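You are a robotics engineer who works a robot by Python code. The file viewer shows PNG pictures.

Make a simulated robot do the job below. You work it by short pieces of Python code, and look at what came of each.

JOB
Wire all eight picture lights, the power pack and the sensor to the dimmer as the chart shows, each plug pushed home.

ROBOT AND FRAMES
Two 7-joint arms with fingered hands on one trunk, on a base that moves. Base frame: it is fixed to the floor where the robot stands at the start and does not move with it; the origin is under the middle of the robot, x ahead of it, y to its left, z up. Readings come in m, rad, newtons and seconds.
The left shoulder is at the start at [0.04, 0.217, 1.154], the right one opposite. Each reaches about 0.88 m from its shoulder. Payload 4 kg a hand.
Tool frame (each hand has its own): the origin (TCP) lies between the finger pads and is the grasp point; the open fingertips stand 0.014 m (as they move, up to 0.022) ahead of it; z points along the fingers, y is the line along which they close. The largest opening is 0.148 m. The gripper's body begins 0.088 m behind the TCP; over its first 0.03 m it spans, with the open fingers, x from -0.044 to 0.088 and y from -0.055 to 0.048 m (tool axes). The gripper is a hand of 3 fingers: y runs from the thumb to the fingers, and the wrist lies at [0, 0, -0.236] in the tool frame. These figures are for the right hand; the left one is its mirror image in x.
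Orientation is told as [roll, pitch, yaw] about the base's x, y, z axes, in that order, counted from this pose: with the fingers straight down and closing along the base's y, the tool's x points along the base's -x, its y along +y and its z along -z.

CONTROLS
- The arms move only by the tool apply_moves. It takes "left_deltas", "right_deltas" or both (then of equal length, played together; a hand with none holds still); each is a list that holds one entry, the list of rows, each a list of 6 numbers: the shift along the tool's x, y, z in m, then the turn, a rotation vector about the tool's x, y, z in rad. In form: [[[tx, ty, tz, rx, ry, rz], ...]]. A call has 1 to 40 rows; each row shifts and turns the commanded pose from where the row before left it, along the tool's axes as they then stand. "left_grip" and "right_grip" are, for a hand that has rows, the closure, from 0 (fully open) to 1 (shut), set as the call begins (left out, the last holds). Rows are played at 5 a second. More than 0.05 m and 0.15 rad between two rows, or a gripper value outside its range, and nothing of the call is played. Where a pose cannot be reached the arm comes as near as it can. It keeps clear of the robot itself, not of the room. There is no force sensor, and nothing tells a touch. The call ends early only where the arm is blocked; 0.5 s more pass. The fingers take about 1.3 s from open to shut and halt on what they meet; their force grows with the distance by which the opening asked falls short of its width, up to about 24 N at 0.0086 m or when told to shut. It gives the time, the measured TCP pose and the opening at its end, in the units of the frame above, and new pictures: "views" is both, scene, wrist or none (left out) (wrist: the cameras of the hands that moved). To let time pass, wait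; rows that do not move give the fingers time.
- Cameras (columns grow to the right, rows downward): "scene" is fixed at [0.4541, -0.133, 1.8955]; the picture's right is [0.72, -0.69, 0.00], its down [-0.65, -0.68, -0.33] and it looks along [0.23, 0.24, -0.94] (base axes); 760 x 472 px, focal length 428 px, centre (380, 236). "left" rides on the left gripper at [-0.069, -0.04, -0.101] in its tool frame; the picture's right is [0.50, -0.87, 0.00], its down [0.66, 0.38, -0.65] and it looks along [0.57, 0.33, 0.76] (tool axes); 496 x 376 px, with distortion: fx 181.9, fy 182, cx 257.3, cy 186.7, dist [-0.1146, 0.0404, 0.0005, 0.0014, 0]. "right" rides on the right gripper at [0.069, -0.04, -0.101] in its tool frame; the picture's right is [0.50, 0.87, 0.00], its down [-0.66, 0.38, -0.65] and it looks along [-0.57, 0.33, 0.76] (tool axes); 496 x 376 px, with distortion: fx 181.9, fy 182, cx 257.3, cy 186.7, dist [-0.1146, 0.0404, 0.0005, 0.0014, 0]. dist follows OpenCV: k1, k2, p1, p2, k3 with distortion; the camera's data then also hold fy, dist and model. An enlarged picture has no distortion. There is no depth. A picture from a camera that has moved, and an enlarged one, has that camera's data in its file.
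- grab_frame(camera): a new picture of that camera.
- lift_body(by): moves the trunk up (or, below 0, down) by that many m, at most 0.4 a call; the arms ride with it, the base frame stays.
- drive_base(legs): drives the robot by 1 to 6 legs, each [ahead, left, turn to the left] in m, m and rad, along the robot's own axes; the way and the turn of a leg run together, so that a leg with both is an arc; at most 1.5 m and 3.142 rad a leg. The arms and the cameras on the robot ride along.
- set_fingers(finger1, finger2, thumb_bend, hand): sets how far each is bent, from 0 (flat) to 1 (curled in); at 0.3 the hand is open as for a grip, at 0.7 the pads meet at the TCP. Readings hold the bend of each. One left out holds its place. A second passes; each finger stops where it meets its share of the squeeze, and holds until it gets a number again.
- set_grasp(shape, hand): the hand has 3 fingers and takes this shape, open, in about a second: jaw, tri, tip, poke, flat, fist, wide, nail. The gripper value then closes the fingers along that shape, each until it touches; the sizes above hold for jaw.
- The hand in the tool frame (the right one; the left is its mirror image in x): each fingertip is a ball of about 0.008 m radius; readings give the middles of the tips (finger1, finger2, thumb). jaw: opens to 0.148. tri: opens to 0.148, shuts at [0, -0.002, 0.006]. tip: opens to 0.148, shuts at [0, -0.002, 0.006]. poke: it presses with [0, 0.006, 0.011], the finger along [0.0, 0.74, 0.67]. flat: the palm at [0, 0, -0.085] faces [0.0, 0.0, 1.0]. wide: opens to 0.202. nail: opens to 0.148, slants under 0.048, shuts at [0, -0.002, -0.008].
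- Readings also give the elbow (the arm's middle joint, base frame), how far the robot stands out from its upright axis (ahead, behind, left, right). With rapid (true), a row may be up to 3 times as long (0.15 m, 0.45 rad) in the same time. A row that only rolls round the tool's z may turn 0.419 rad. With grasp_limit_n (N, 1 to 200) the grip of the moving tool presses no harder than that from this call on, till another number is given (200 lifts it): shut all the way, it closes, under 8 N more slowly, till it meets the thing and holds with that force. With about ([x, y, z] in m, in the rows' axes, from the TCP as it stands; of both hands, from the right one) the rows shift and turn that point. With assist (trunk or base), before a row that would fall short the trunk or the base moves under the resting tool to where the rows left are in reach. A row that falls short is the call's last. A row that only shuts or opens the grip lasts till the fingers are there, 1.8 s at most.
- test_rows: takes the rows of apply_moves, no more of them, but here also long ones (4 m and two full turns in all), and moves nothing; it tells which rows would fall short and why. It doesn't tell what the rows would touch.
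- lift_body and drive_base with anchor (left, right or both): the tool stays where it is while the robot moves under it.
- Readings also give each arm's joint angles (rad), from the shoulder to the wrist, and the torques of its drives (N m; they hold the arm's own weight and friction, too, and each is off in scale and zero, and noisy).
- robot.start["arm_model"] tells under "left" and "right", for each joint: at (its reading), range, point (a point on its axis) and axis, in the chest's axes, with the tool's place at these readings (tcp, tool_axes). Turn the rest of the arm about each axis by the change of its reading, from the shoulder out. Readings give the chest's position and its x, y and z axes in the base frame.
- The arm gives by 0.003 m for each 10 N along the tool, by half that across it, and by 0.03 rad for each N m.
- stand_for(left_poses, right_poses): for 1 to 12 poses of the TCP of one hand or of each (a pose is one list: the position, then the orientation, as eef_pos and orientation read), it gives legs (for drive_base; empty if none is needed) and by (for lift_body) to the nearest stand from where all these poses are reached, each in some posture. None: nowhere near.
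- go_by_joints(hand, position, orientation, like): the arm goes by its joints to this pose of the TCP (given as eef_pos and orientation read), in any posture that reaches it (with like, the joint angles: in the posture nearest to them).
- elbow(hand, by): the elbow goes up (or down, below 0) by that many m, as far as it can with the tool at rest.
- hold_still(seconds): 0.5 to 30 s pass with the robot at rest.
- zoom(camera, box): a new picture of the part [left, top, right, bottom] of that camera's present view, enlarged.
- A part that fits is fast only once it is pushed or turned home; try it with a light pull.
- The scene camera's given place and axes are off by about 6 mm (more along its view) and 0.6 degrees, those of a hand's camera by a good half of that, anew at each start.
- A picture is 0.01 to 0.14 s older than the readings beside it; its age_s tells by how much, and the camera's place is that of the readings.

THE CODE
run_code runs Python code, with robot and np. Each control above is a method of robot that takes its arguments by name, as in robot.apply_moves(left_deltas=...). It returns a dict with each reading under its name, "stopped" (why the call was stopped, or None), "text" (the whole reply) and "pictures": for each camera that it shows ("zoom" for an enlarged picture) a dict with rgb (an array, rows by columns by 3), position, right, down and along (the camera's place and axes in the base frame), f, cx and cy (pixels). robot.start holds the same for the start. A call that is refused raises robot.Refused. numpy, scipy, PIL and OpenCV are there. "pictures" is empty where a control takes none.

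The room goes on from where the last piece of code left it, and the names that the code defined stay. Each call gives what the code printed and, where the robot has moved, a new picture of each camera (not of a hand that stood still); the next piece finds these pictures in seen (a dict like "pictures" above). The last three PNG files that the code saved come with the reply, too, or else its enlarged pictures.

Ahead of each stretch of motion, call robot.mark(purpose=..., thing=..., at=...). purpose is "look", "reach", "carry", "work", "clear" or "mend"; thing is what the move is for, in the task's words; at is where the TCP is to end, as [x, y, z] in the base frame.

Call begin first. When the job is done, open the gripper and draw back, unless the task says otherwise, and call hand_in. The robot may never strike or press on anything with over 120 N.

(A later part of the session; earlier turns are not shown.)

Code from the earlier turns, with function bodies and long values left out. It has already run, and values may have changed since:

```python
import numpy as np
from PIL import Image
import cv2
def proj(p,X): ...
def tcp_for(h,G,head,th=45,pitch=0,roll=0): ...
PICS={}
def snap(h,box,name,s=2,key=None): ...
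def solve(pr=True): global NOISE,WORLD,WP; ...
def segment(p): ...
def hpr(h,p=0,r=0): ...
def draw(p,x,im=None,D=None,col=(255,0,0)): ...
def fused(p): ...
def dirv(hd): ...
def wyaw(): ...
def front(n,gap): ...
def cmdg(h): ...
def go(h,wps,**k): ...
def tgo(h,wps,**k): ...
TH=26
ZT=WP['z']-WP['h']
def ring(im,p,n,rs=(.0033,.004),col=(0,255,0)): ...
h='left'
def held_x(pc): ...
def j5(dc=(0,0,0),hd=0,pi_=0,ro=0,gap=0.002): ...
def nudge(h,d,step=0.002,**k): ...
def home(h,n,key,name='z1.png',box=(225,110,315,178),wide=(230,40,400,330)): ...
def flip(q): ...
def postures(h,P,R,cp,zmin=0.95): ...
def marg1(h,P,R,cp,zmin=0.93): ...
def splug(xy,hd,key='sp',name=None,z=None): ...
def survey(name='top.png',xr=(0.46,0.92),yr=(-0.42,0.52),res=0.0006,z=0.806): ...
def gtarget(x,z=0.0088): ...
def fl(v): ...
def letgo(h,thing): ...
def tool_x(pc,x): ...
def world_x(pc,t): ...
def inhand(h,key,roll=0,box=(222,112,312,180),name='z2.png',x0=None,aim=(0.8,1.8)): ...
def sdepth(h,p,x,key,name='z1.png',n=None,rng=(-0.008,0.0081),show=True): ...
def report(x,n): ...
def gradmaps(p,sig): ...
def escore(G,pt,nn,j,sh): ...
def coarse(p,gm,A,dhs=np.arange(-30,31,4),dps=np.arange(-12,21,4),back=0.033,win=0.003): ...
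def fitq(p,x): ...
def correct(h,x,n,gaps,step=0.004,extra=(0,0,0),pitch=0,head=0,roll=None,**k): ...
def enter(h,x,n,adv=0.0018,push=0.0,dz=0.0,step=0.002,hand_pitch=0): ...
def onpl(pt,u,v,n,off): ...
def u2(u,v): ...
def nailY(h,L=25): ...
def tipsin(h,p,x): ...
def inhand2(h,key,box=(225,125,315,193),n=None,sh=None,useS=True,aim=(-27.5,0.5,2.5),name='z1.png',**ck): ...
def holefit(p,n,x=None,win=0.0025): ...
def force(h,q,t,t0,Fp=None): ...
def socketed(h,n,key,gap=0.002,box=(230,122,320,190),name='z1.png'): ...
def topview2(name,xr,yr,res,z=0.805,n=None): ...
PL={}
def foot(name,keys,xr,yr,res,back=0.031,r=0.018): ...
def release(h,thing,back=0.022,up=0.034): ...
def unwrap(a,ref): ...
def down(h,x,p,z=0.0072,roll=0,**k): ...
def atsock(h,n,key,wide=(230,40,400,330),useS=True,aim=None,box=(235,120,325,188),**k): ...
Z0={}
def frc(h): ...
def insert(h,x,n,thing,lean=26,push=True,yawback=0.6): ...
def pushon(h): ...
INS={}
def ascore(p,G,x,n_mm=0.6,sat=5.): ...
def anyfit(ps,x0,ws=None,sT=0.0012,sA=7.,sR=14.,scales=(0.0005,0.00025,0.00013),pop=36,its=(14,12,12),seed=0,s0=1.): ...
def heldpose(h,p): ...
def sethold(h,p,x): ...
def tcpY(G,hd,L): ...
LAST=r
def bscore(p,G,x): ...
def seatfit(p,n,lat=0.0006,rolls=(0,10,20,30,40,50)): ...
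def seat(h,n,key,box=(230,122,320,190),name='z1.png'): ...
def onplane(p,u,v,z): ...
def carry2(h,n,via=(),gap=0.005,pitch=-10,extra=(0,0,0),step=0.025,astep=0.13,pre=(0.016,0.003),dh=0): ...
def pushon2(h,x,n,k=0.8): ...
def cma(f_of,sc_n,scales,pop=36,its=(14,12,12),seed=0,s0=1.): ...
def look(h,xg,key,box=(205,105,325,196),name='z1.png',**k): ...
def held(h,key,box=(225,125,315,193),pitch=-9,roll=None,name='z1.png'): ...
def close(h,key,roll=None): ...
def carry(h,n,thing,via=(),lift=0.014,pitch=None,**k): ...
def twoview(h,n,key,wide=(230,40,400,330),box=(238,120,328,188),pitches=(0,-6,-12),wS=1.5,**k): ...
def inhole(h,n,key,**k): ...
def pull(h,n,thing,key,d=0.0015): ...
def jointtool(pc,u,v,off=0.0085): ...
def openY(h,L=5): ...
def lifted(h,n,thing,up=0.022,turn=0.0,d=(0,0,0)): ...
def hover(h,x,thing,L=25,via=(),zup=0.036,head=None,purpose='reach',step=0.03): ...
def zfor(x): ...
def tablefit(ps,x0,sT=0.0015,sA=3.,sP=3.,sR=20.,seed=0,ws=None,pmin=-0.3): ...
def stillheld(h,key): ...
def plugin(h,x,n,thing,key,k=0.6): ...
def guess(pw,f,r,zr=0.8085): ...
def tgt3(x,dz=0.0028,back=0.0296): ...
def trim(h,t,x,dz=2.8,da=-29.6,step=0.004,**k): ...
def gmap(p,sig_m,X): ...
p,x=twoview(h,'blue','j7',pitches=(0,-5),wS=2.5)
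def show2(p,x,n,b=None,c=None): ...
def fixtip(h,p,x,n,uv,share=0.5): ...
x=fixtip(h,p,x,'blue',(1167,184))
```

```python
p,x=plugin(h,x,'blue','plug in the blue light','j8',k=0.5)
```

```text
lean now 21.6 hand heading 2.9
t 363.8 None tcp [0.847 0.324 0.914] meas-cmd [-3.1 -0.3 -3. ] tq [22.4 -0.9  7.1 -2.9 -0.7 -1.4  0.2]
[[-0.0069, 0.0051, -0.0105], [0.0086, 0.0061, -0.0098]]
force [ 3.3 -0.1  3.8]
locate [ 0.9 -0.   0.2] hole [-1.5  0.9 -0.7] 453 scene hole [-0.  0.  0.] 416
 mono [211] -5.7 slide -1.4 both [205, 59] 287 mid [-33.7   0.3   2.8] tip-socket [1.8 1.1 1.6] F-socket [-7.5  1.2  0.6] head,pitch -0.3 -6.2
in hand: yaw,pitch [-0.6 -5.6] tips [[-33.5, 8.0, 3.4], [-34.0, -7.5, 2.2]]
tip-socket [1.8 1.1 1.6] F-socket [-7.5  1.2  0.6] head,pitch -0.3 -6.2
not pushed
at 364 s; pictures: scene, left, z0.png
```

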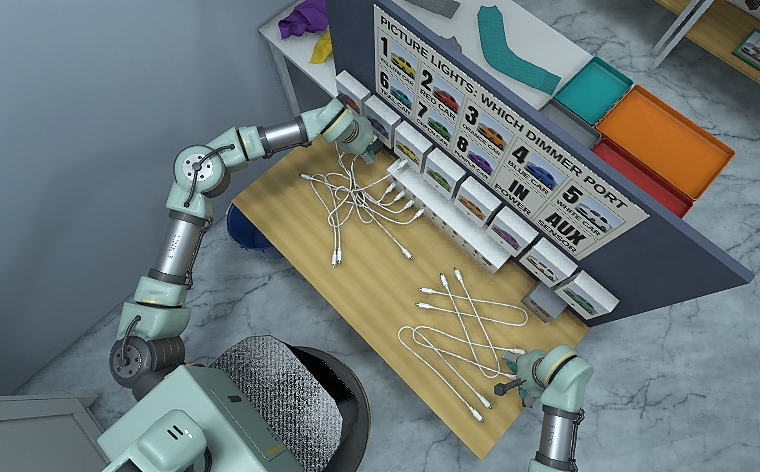

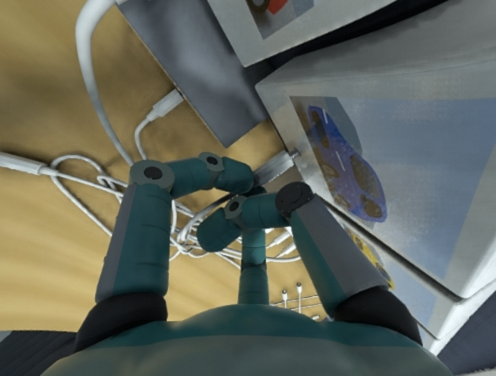

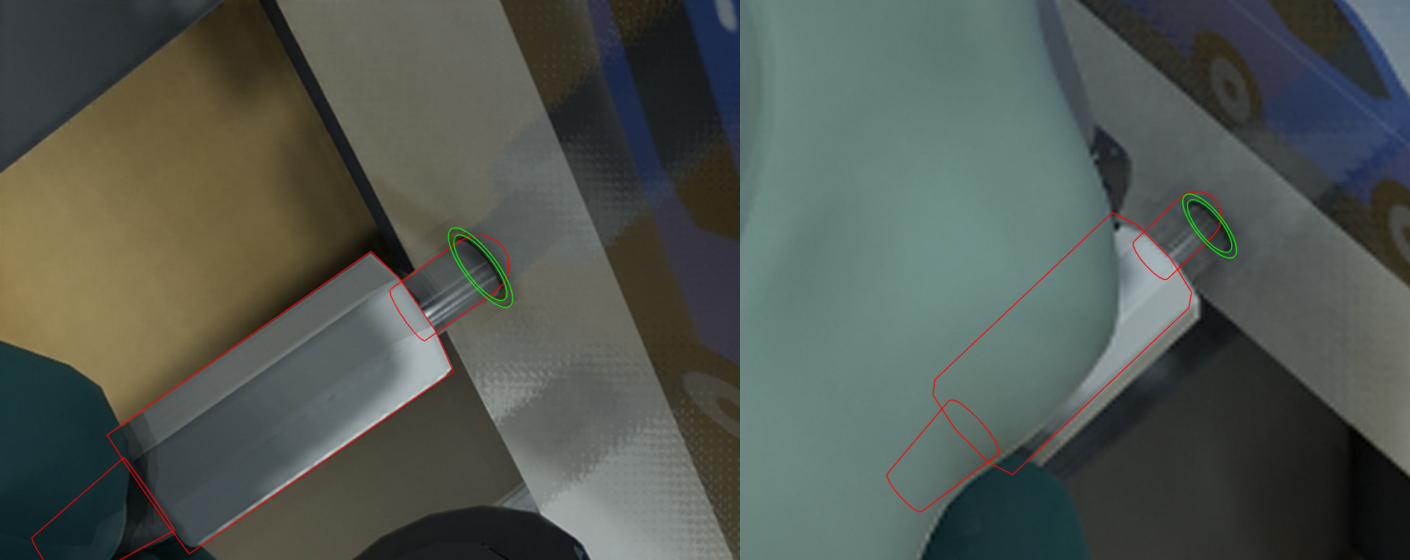

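```python
def pushon2(h,x,n,k=0.8):
    T2,R2,tl=INS[h];a=dirv(wyaw());e=-(-0.038*hpr(x[3],x[4])[:,0]);e-=a*(e@a);print('tail error',(e*1e3).round(1))
    d=k*np.clip(e,-0.004,0.004);T2=T2+d;INS[h]=(T2,R2,tl);w=[(T2+a*0.001-R2@tl,R2,0.003)] if np.linalg.norm(d)>0.0018 else []
    r=tgo(h,w+[(T2+a*0.0065+[0,0,0.0026]-R2@tl,R2,0.0028),(T2+a*0.0125+[0,0,0.0029]-R2@tl,R2,0.003),(T2+a*0.0168+[0,0,0.0036]-R2@tl,R2,0.0025)]);print(r[h+'_fingertips'][:2]);frc(h);return r
r=pushon2(h,x,'blue',k=0.75);_=seat(h,'blue','j9')
```

```text
tail error [ 0.  -0.2  4.1]
t 365.6 None tcp [0.859 0.324 0.922] meas-cmd [-8.4  0.  -1.9] tq [23.1 -3.2  7.6 -5.  -1.4 -3.9  0.1]
[[-0.0079, 0.01, -0.0095], [0.009, 0.0108, -0.0095]]
force [18.1 -0.5  1.6]
hand gap -2.0 145 113  scene gap 0.0 25 9
at 366 s; pictures: scene, left, z1.png
```

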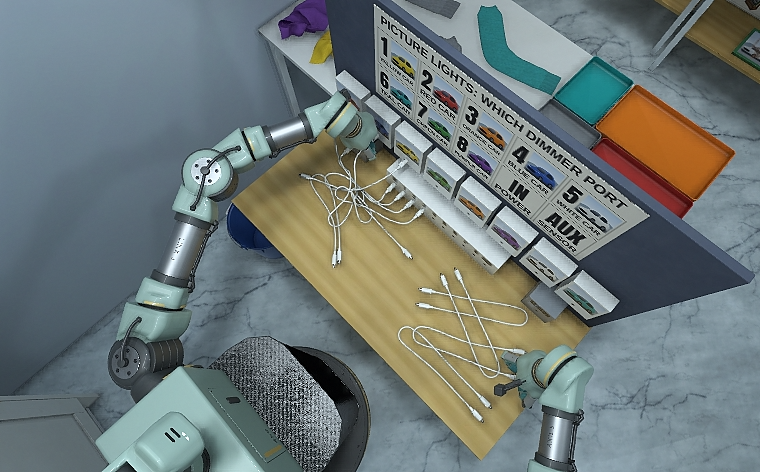

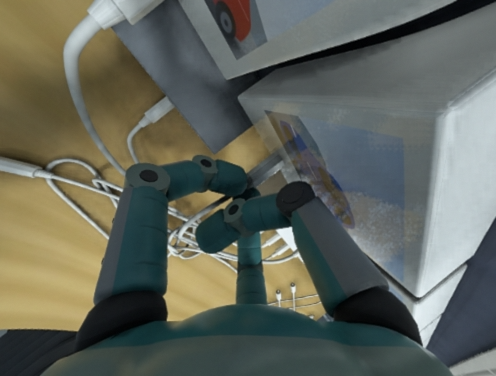

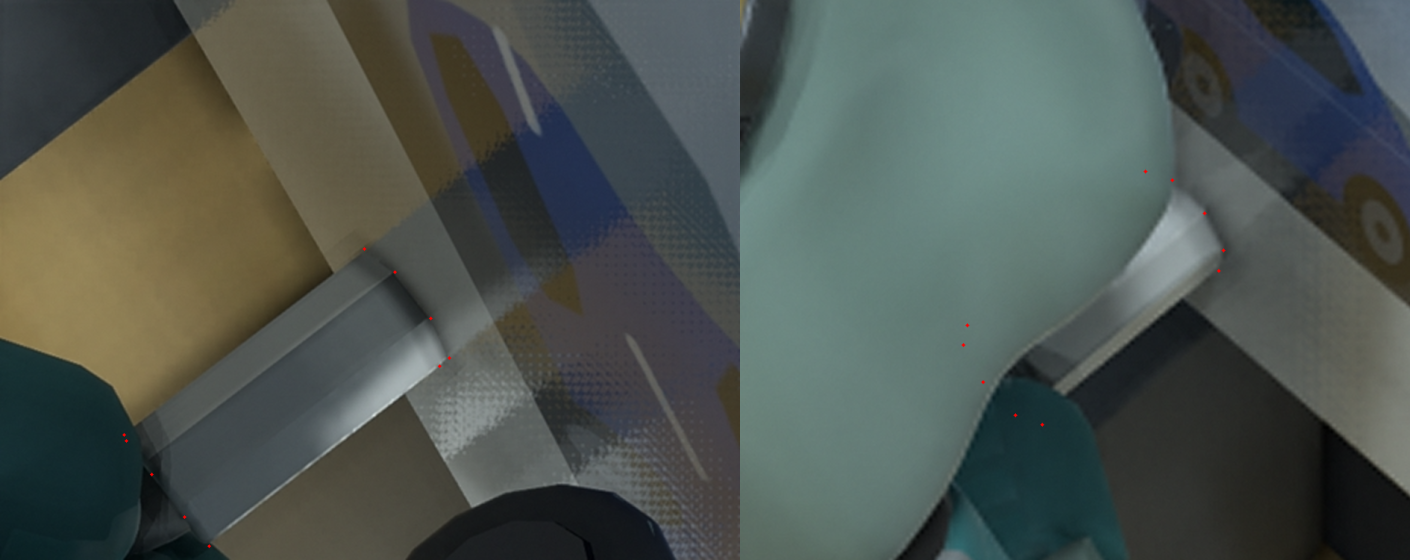

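```python
_=pull(h,'blue','plug in the blue light','j10')
PL['A2'],im=splug((0.686,0.43),118,key='spA2',name='z2.png')
foot('top.png',['A2'],(0.62,0.84),(0.16,0.46),0.00024,back=0.030,r=0.015)
```

```text
t 366.5 None tcp [0.853 0.323 0.918] meas-cmd [ 0.6 -1.4 -1.9] tq [21.2 -0.5  6.  -1.6  0.1  0.   0.2]
force [-4.2 -0.6  3.1]
hand gap -1.0 137 115  scene gap 0.0 34 13
scene plug [0.6831, 0.4316, 0.8074, 118.3932, 0.0, -15.1935] (0.54, [157])
at 367 s; pictures: scene, left, z1.png, z2.png, top.png
```

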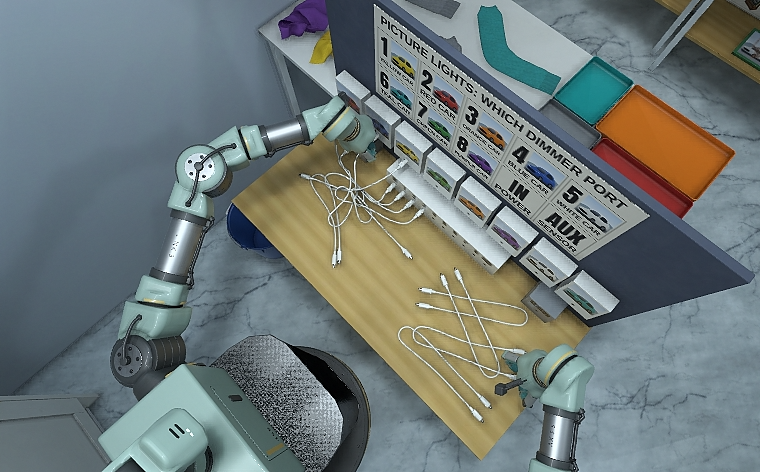

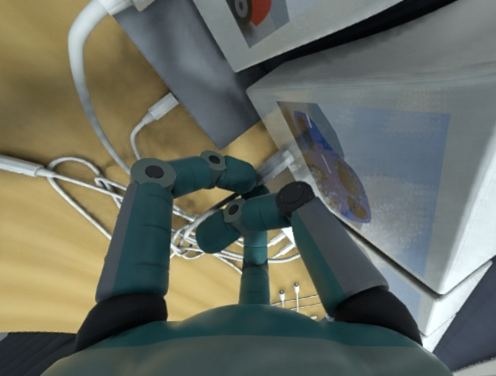

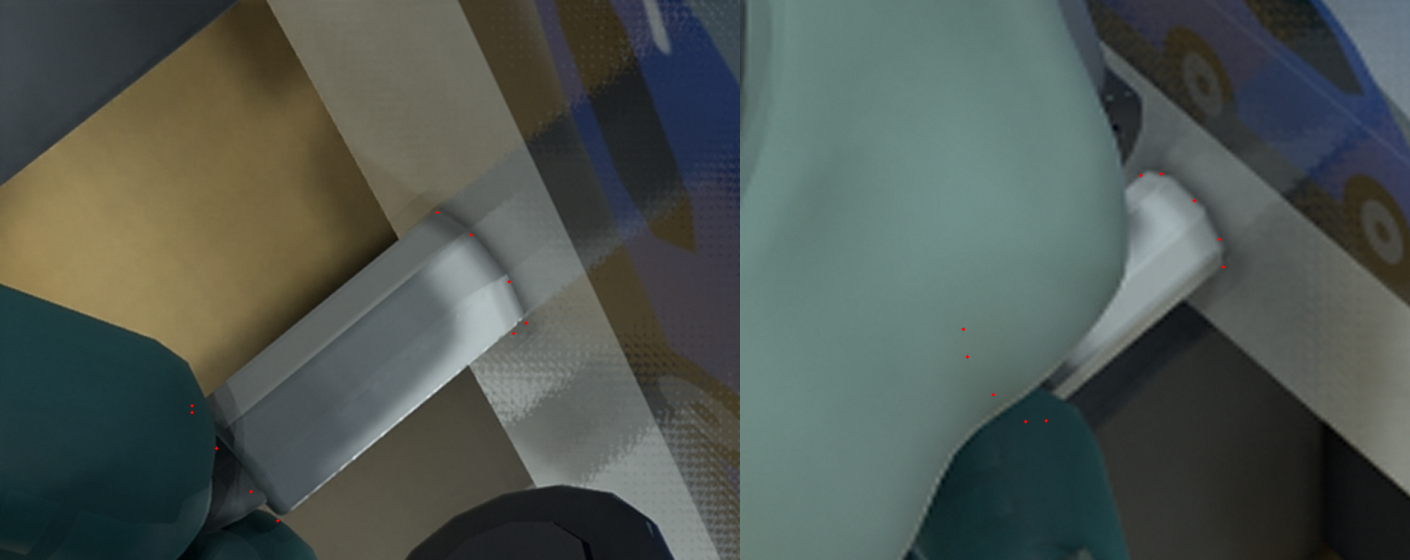

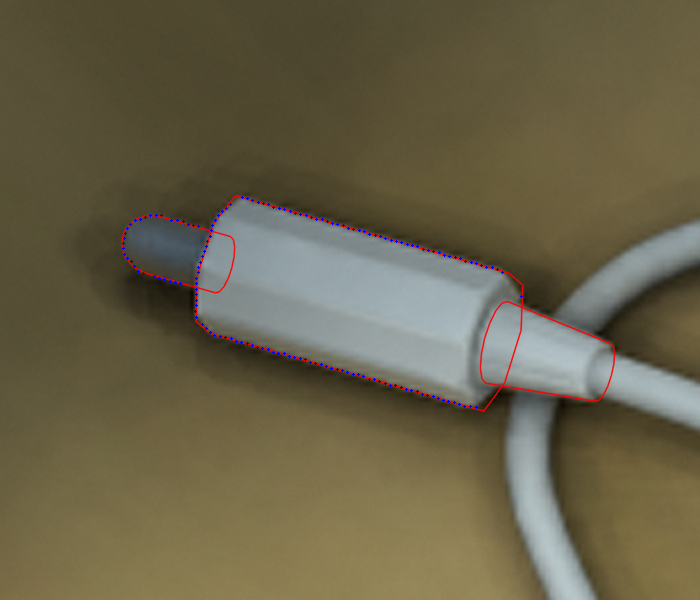

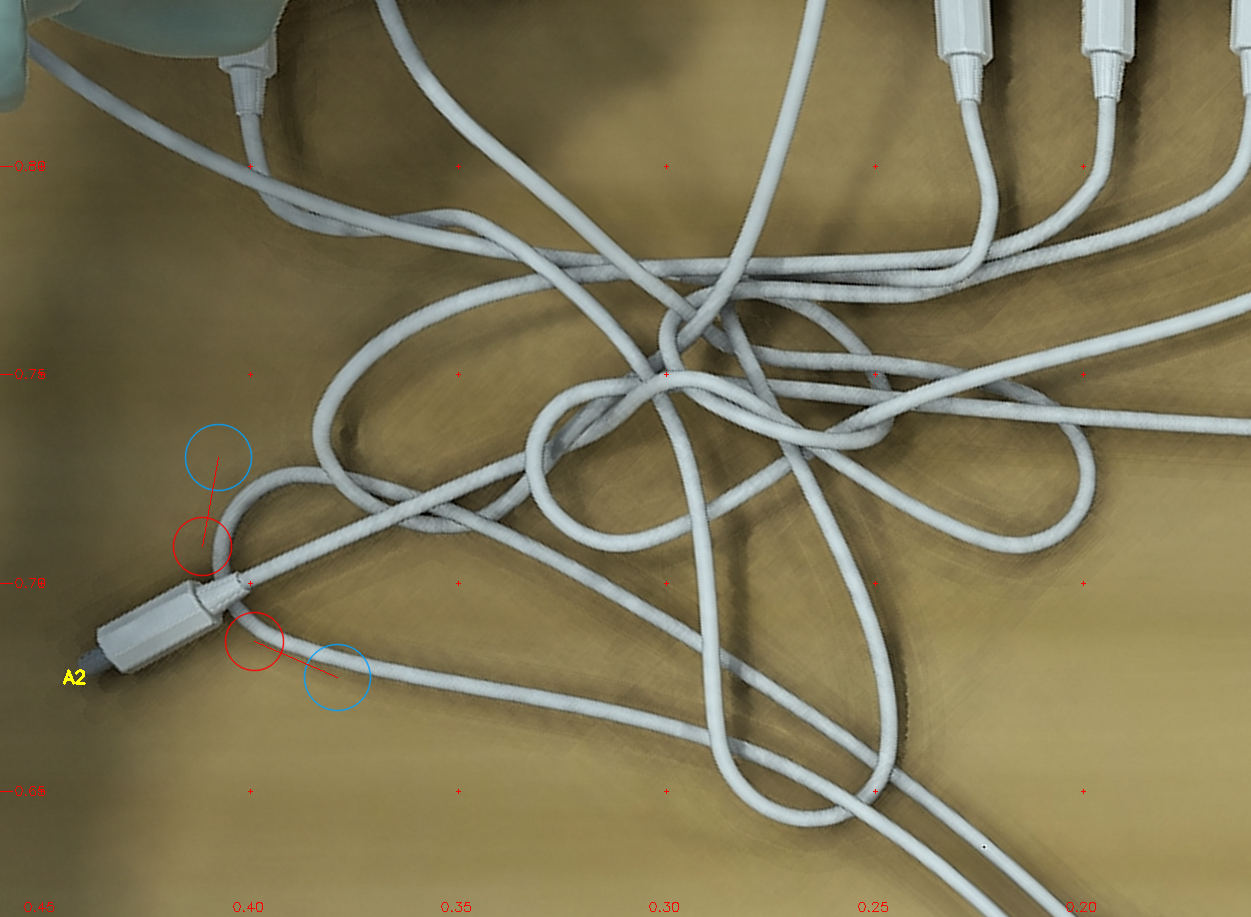

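```python
r=release(h,'plug in the blue light')
r=hover(h,PL['A2'],'other plug of the blue light cable',via=[(np.array([0.752,0.362,0.93]),52,0,0,0.03)])
p,x=look(h,PL['A2'],'k1');tipsin(h,p,x);_=seat(None,'blue','k1r',name='z2.png')
```

```text
bend [0.66, 0.66, 1.0] r [0.017 0.016 0.028] z [ 0.004  0.004 -0.039] pair dist 0.0494
t 373.5 left stop None G [0.697 0.399 0.843] hpr [118.4  -0.4  -0.3] meas-cmd mm [-2.  -2.4 -2.3] [ 0.   -0.44 -0.29] q [ 1.84  0.6  -2.18  1.15 -2.08  1.97  1.88] tq [19.2 -0.6  5.  -2.5 -0.3  0.   0.2]
bend [0.71, 0.71, 0.99] r [0.015 0.015 0.026] z [-0.007 -0.007 -0.034] pair dist 0.035
elbow [0.477, 0.4008, 1.1304]
hand plug [0.6849, 0.432, 0.8074, 118.8632, -0.3, -18.122] [[202], [202]] vs guess [ 1.7  0.4  0.   0.5 -0.3 -0. ]
tips in plug frame [[-33.5, 17.8, 34.2], [-33.8, -7.7, 34.0]]
scene gap 0.25 154 126
at 375 s; pictures: scene, left, z1.png, z2.png
```

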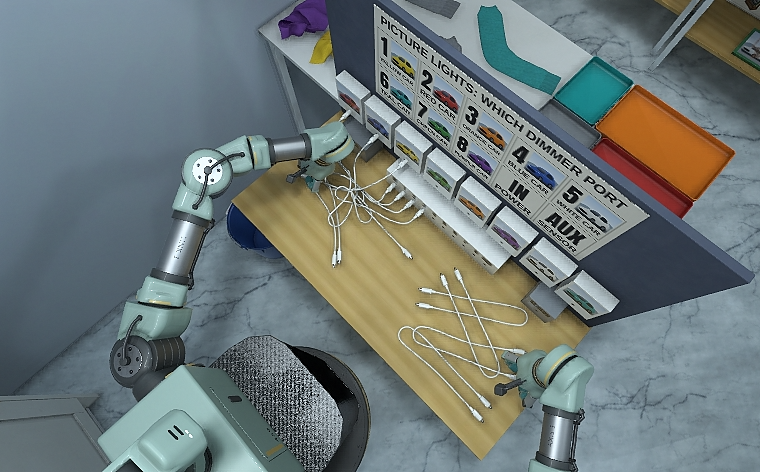

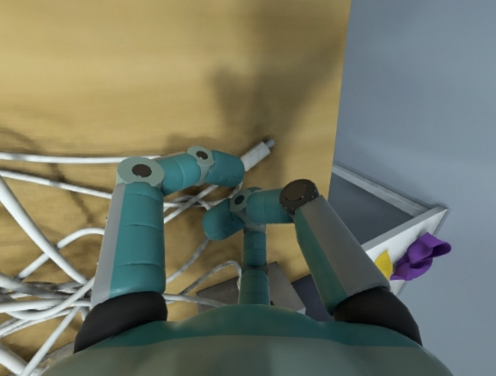

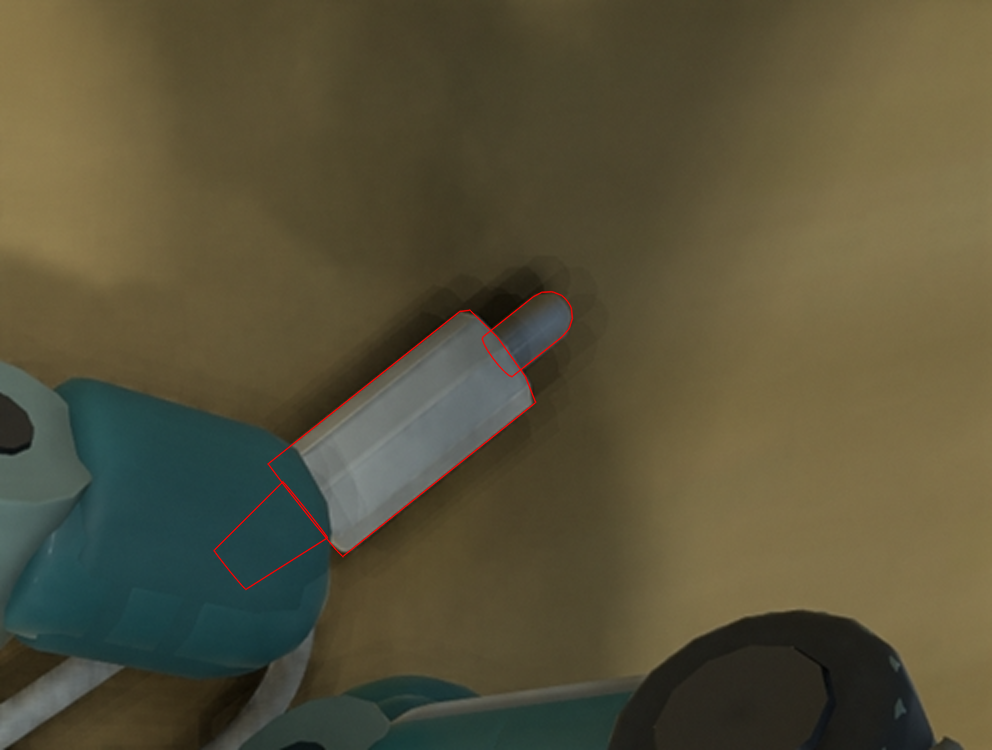

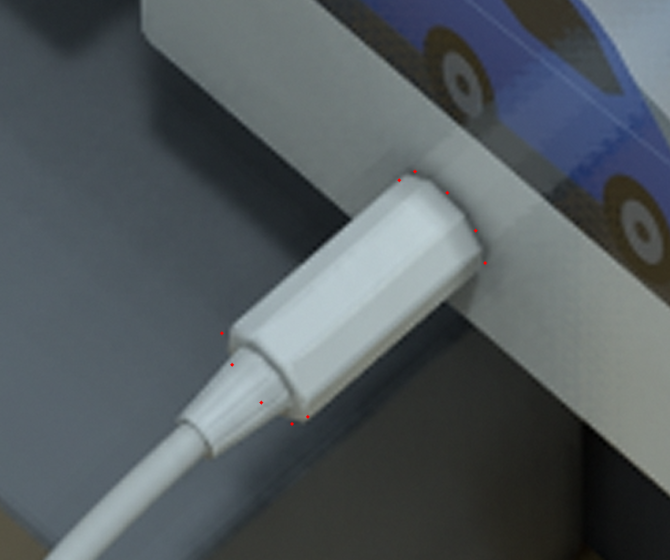

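```python
x[4]=0.5;r=down(h,x,p,z=0.0106)
p,x=look(h,x,'k2',box=(215,115,325,198));t=tipsin(h,p,x)
```

```text
t 376.0 left stop None G [0.699 0.406 0.813] hpr [118.9   0.1   0.2] meas-cmd mm [-2.  -1.  -0.2] [-0.   -0.22 -0.  ] q [ 1.77  0.61 -2.16  1.11 -2.08  1.92  1.89] tq [18.3 -0.6  5.  -2.7 -0.1 -0.   0.1]
force [ 0.4 -0.1 -0.9] [[-0.0127, 0.0084, -0.008], [0.0135, 0.007, -0.008]]
hand plug [0.6848, 0.4326, 0.8074, 118.0522, 1.4691, -20.5362] [[209], [209]] vs guess [-0.   0.6  0.  -0.8  1.  -0. ]
tips in plug frame [[-30.4, 13.2, 3.5], [-28.8, -13.0, 4.0]]
at 376 s; pictures: scene, left, z1.png
```

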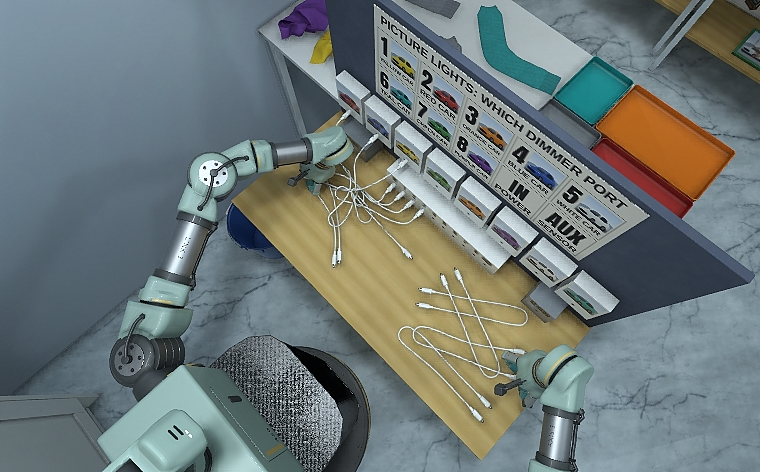

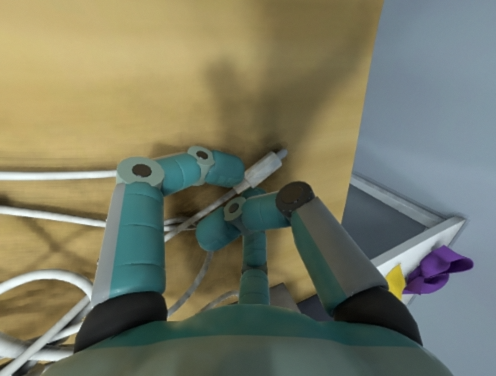

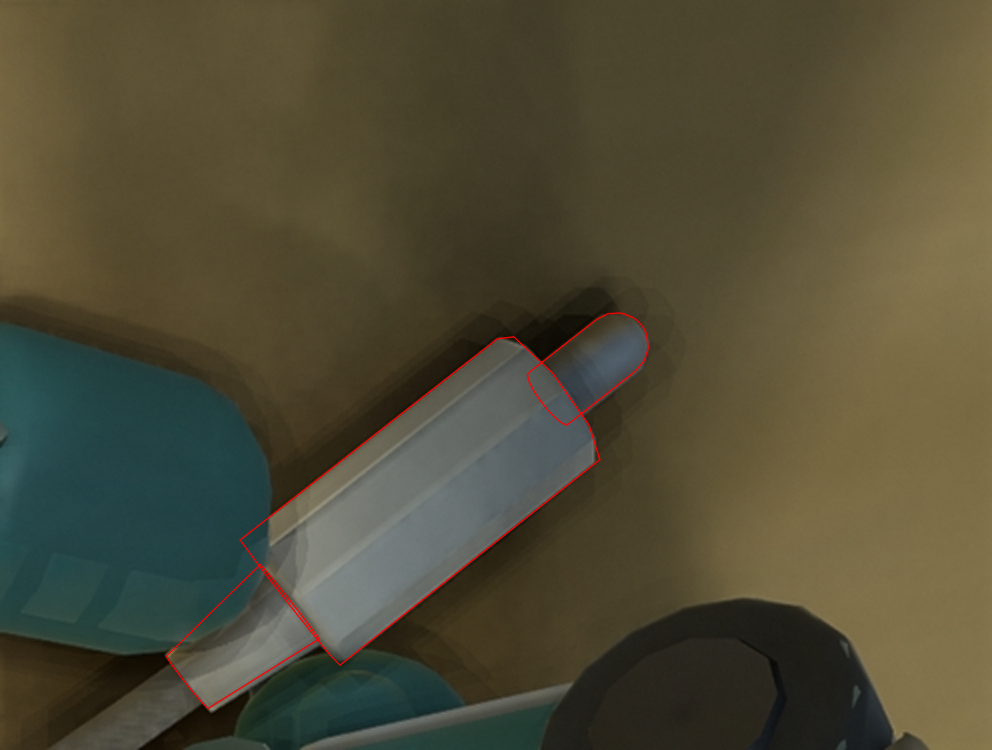

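```python
p,x=close(h,'k3',roll=x[5])
```

```text
bend [0.75, 0.75, 1.0] r [0.008 0.009 0.029] z [-0.011 -0.011 -0.039] pair dist 0.0385
[[-0.0075, 0.0033, -0.011], [0.008, 0.0032, -0.011]] tip distance 15.5
score [[212], [212]] slide 0.5 in hand: yaw,pitch [ -2.7 -20.1] tips [[-32.0, 9.1, 4.1], [-31.2, -6.4, 3.8]]
at 377 s; pictures: scene, z1.png
```

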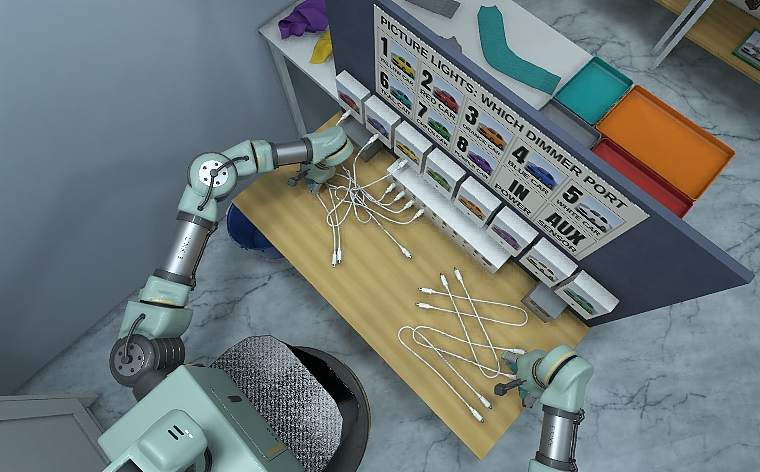

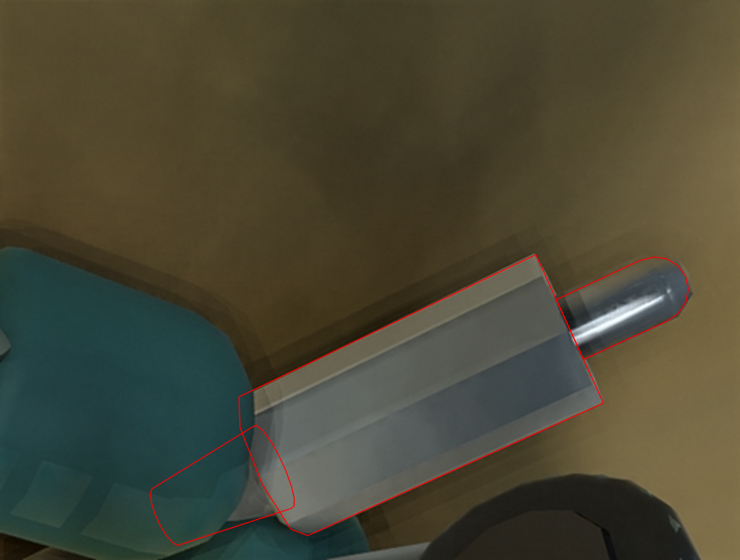

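```python
G0,e0=cmdg(h);Z0[h]=np.array(LAST[h+'_joint torques']);print(G0,e0)
robot.mark(purpose='carry',thing='blue light cable to dimmer port 4',at=fl(tcp_for(h,front('4',0.005),wyaw(),TH,-17)[0]))
r=go(h,[(G0+[0,-0.002,0.014],e0[0]-3,e0[1],0,0.009),(np.array([0.69,0.39,0.872]),92,-18,0,0.025),(np.array([0.71,0.29,0.892]),50,-17,0,0.03),(np.array([0.755,0.175,0.878]),17,-17,0,0.03)],astep=0.13)
print(r[h+'_fingertips'][:2]);frc(h);ok=stillheld(h,'k4')
topview2('top.png',(0.52,0.92),(-0.04,0.54),0.0005)
```

```text
[0.687 0.439 0.824] [116.108 -19.772   0.23 ]
t 381.0 left stop None G [0.753 0.173 0.873] hpr [ 16.7 -17.2   0.5] meas-cmd mm [-2.  -1.6 -4.6] [-0.25 -0.23  0.46] q [ 1.92  0.48 -2.04  1.68 -2.12  1.45  1.15] tq [18.   0.5  6.9 -1.9 -0.3 -0.4  0.2]
[[-0.0075, 0.0033, -0.011], [0.008, 0.0032, -0.011]]
force [ 0.7 -2.7  0.5]
held score [198] [ 0.5  0.5 -0.1 -0.6 -0.4 -0.1] in hand: yaw,pitch [ -7.2 -22.8] tips [[-33.2, 8.6, 4.7], [-31.3, -6.8, 3.9]]
at 381 s; pictures: scene, left, top.png
```

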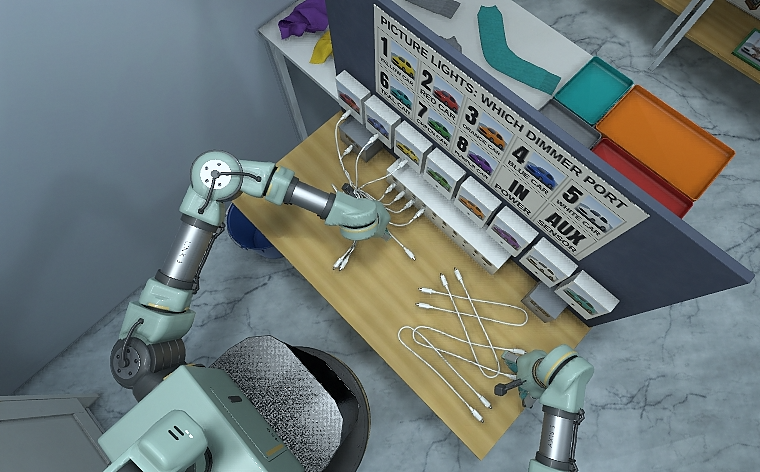

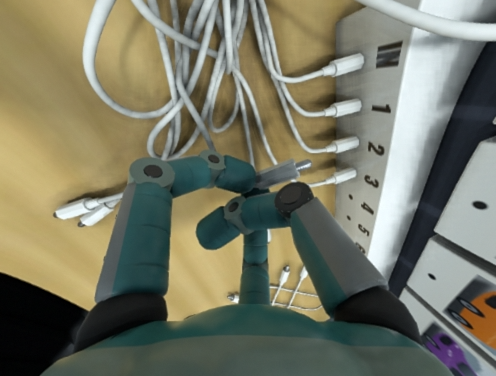

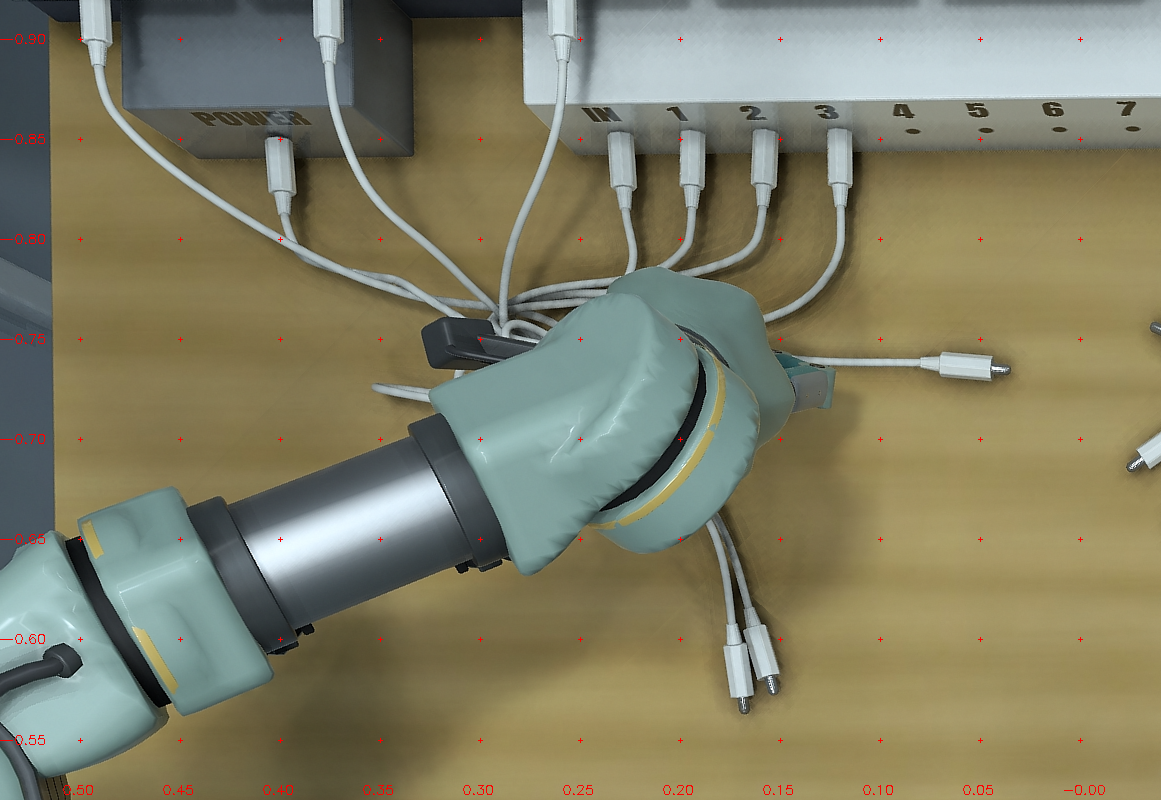

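```python
pw=fused(snap(h,(40,0,340,228),'z1.png',s=2.6,key='k5'))
pw2=fused(snap(h,(130,90,290,240),'z2.png',s=2.4,key='k6'))
```

```text
at 381 s; pictures: z1.png, z2.png
```

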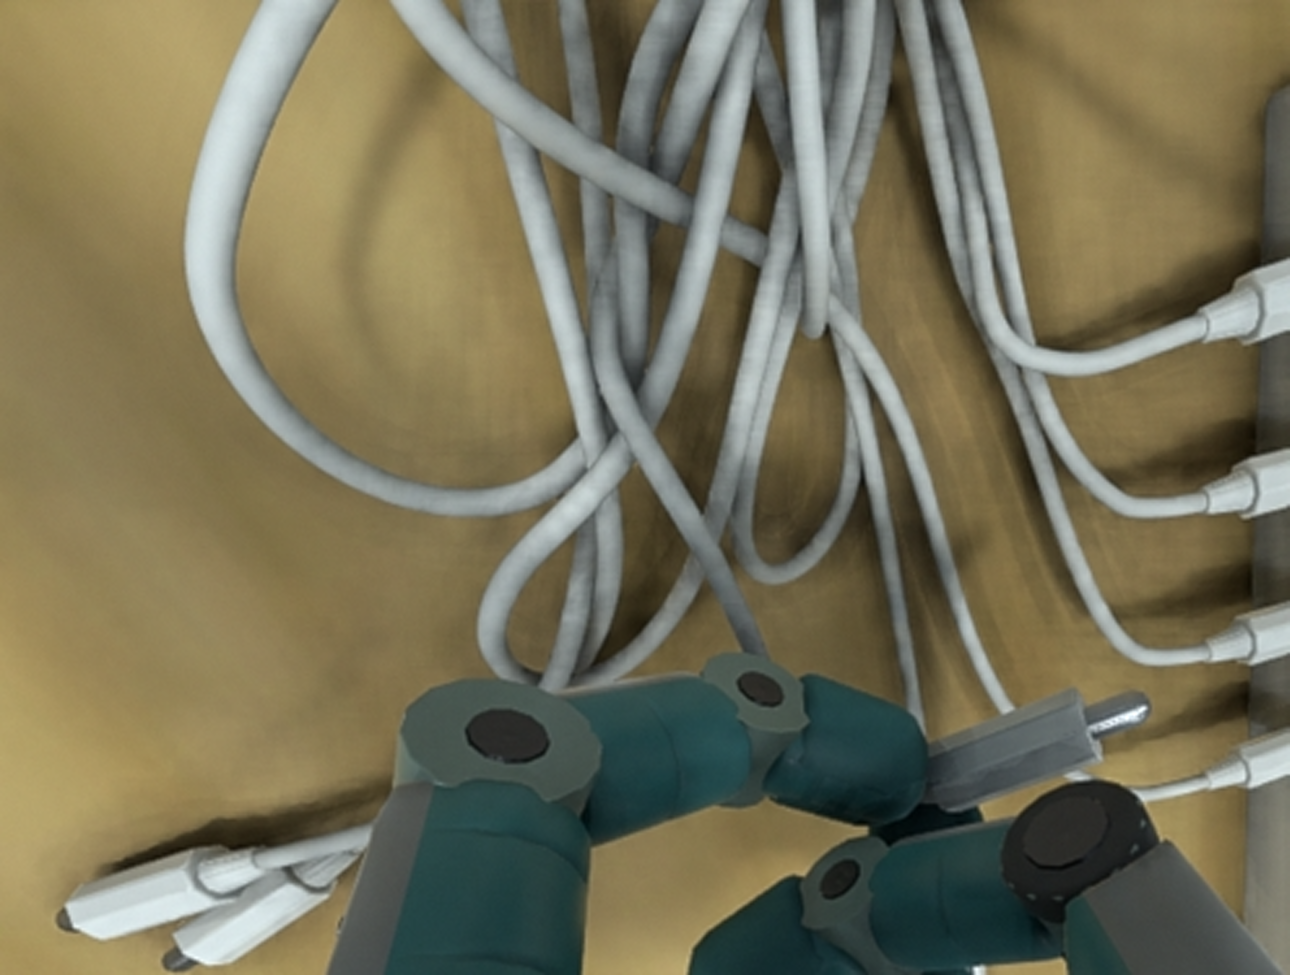

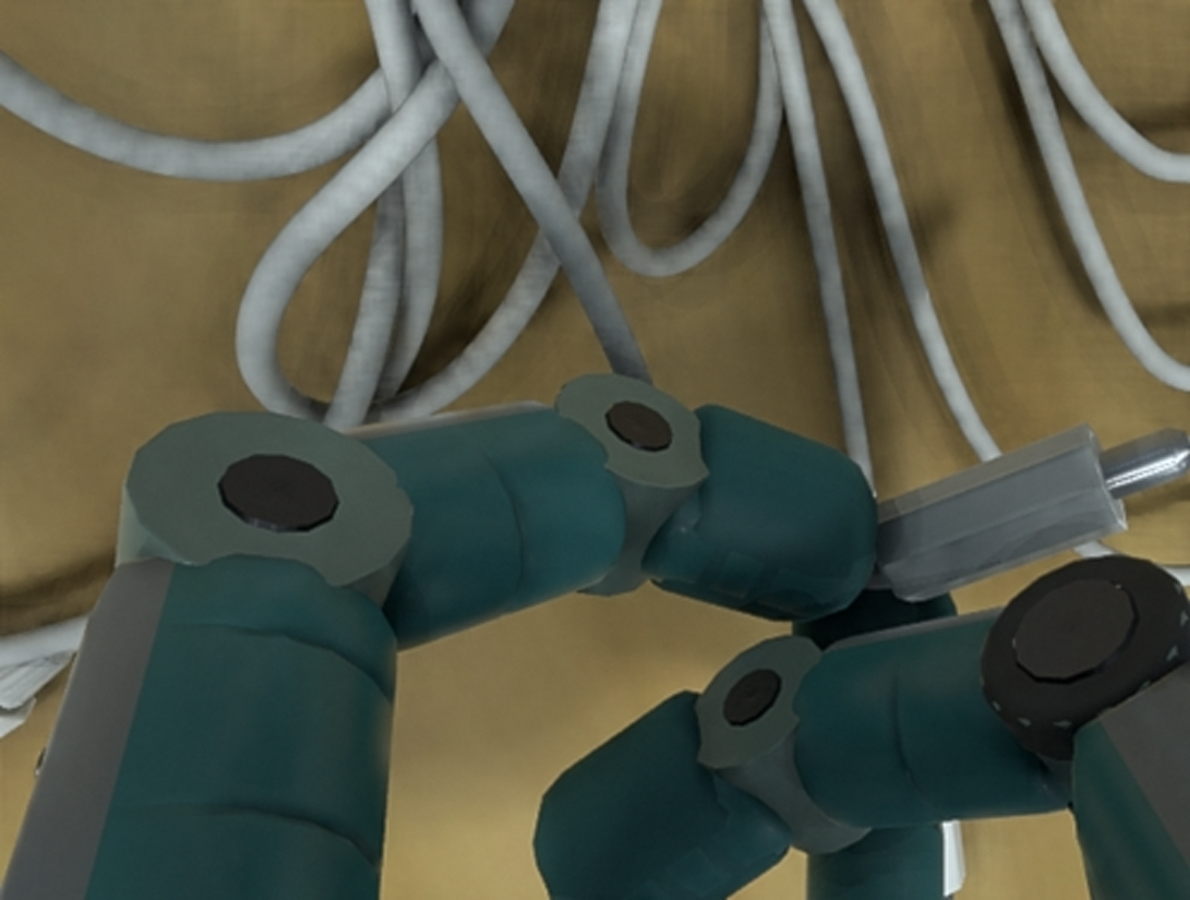

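```python
r=carry2(h,'4',via=[(np.array([0.797,0.103,0.852]),2,-20,0,0.022)],pitch=-20,gap=0.006,pre=(0.012,0.005),dh=-2,extra=(0,0,0.003));frc(h)
p,x=twoview(h,'4','k7',pitches=(2,-4))
```

```text
t 383.1 left stop None G [0.829 0.078 0.827] hpr [ -1.2 -20.1   0.1] meas-cmd mm [-1.8 -0.6 -1.5] [ 0.12 -0.14  0.08] q [ 1.73  0.22 -1.98  1.24 -2.04  1.3   0.82] tq [19.9  0.1  6.3 -1.9 -0.4 -0.8  0.2]
[[-0.0075, 0.0033, -0.011], [0.0072, 0.0033, -0.0117]] tip distance 14.7 elbow [0.528, 0.2713, 1.1065]
force [ 2.  -3.2  0.9]
locate [-0.4  1.5 -0.6] hole [ 0.   0.2 -0.1] 623 scene hole [0.1 0.1 0. ] 575
 mono [187] -22.9 slide -2.2 both [191, 5] 195 mid [-32.1   0.    3.1] tip-socket [-9.3  1.1  3.7] F-socket [-17.8   1.7   0. ] head,pitch -3.9 -23.1
 mono [186] -21.9 slide -3.0 both [190, 5] 194 mid [-32.1  -0.3   3. ] tip-socket [-9.2  1.1  3.6] F-socket [-17.8   1.8  -0. ] head,pitch -4.3 -22.9
in hand: yaw,pitch [ -9.3 -25.7] tips [[-33.1, 7.3, 3.2], [-31.0, -7.2, 2.9]]
tip-socket [-9.3  1.1  3.7] F-socket [-17.8   1.7   0. ] head,pitch -3.9 -23.1
at 383 s; pictures: scene, left, z1.png
```

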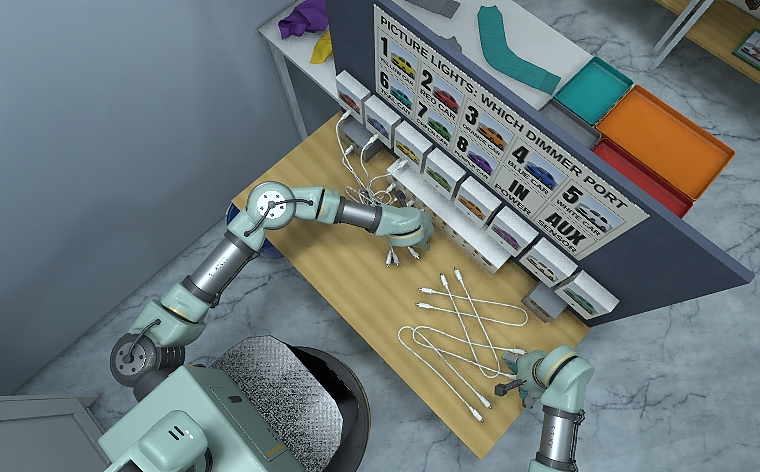

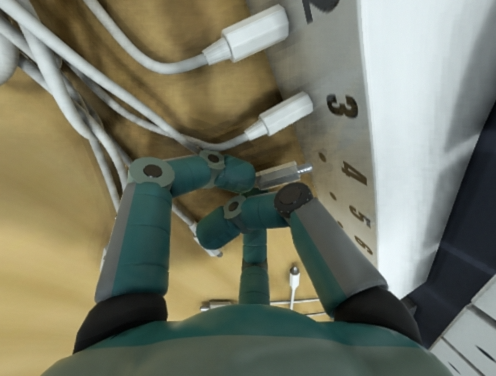

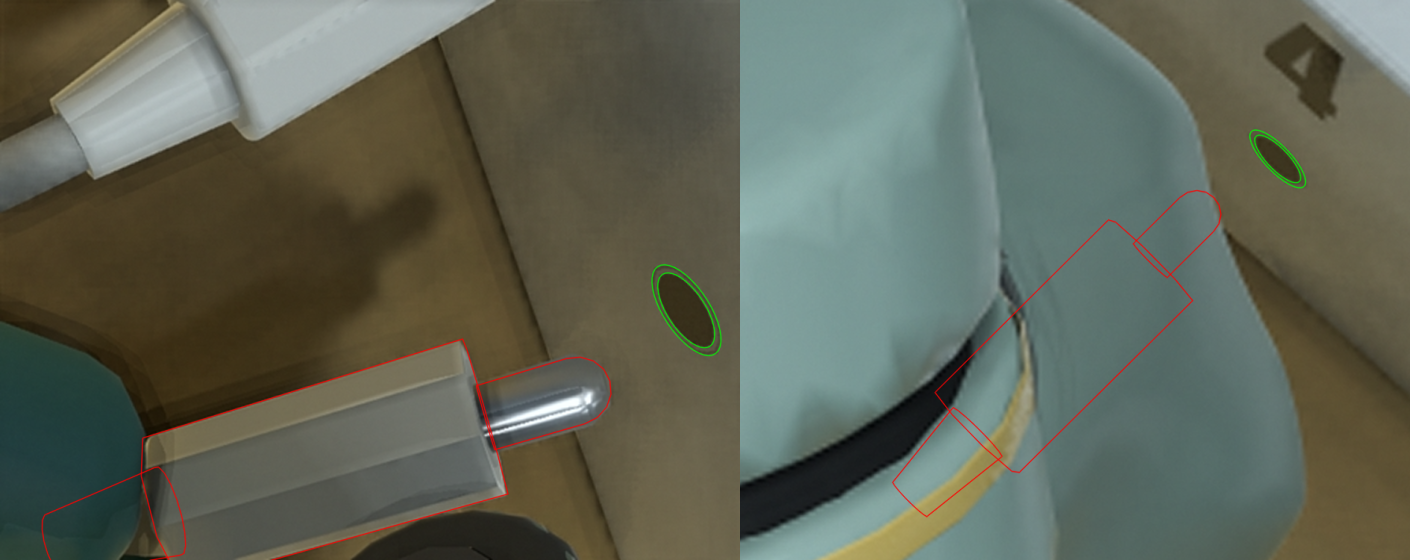

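```python
def enh(p):
    g=cv2.GaussianBlur(p['rgb'].astype(np.float32).mean(2),(0,0),2);lo,hi=np.percentile(g,[2,60]);return np.clip((g-lo)/(hi-lo)*255,0,255).astype(np.uint8)
ims=[]
for k,(u,v) in(('g12',(570,185)),('i14',(525,125)),('k7',(560,275))):
    e=enh(PICS[k])[v-110:v+110,u-130:u+130];e=cv2.resize(e,None,fx=2,fy=2);e=cv2.cvtColor(e,cv2.COLOR_GRAY2RGB)
    for a in range(0,520,40):
        for c in range(20,440,40):cv2.circle(e,(a+20,c),1,(255,0,0),-1)
    cv2.circle(e,(260,220),4,(0,255,0),1);ims.append(e)
Image.fromarray(np.hstack(ims)).save('z2.png');print(PICS['k7']['rgb'].shape)
```

```text
(750, 992, 3)
at 383 s; pictures: z2.png
```

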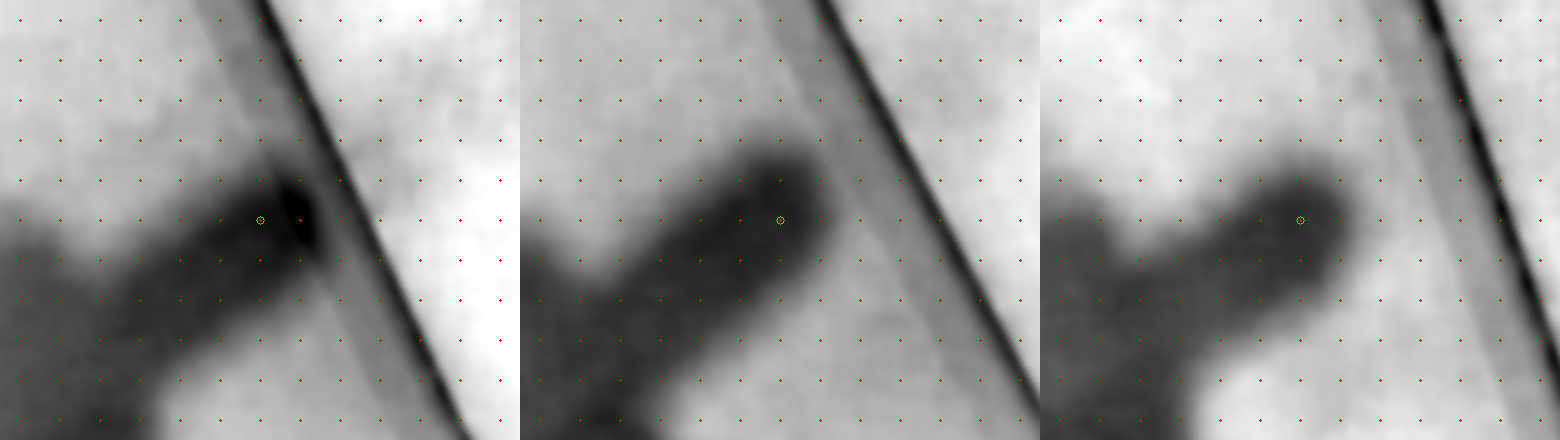

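```python
def shadow(pc,u,v):return onplane(pc,u,v,ZT)
W=hpr(wyaw());LD={}
for k,n,sh,tip,hp,uv in(('g12','2',(-0.4,1.3,0),(-6.4,-1.9,5.6),(-3.9,-19.9),(571,184)),('i14','3',(-0.8,1.3,-0.3),(-7.5,1.3,2.5),(-0.8,-8.8),(521,117.5))):
    q=fused(PICS[k]);q['position']=q['position']+np.array(sh)*1e-3;T=WORLD[n]+W@np.array(tip)*1e-3-0.0025*hpr(hp[0]+wyaw(),hp[1])[:,0];S=shadow(q,*uv);LD[k]=(S-T)/(T[2]-ZT);print(k,'tip px',proj(q,T),LD[k].round(3),T.round(4))
T=x[:3]+0.0068*hpr(x[3],x[4])[:,0];v=(T-p['position'])/np.linalg.norm(T-p['position']);S=shadow(p,556,276)
for k,L in LD.items():
    ds=np.arange(-0.008,0.008,0.0001);X=T+ds[:,None]*v;e=np.linalg.norm((X+(X[:,2:3]-ZT)*L-S)[:,:2],axis=1);print(k,'slide',ds[e.argmin()]*1e3,'miss',e.min()*1e3)
print(v)
```

```text
g12 tip px [[799.802 450.104]] [ 0.169  0.168 -1.   ] [0.836 0.149 0.834]
i14 tip px [[728.178 324.69 ]] [ 0.166  0.128 -1.   ] [0.835 0.116 0.831]
g12 slide 1.1999999999999442 miss 0.9410497294930731
i14 slide -0.5000000000000455 miss 0.5113255688590918
[ 0.332 -0.576 -0.747]
at 383 s; pictures: none, as the robot has not moved
```

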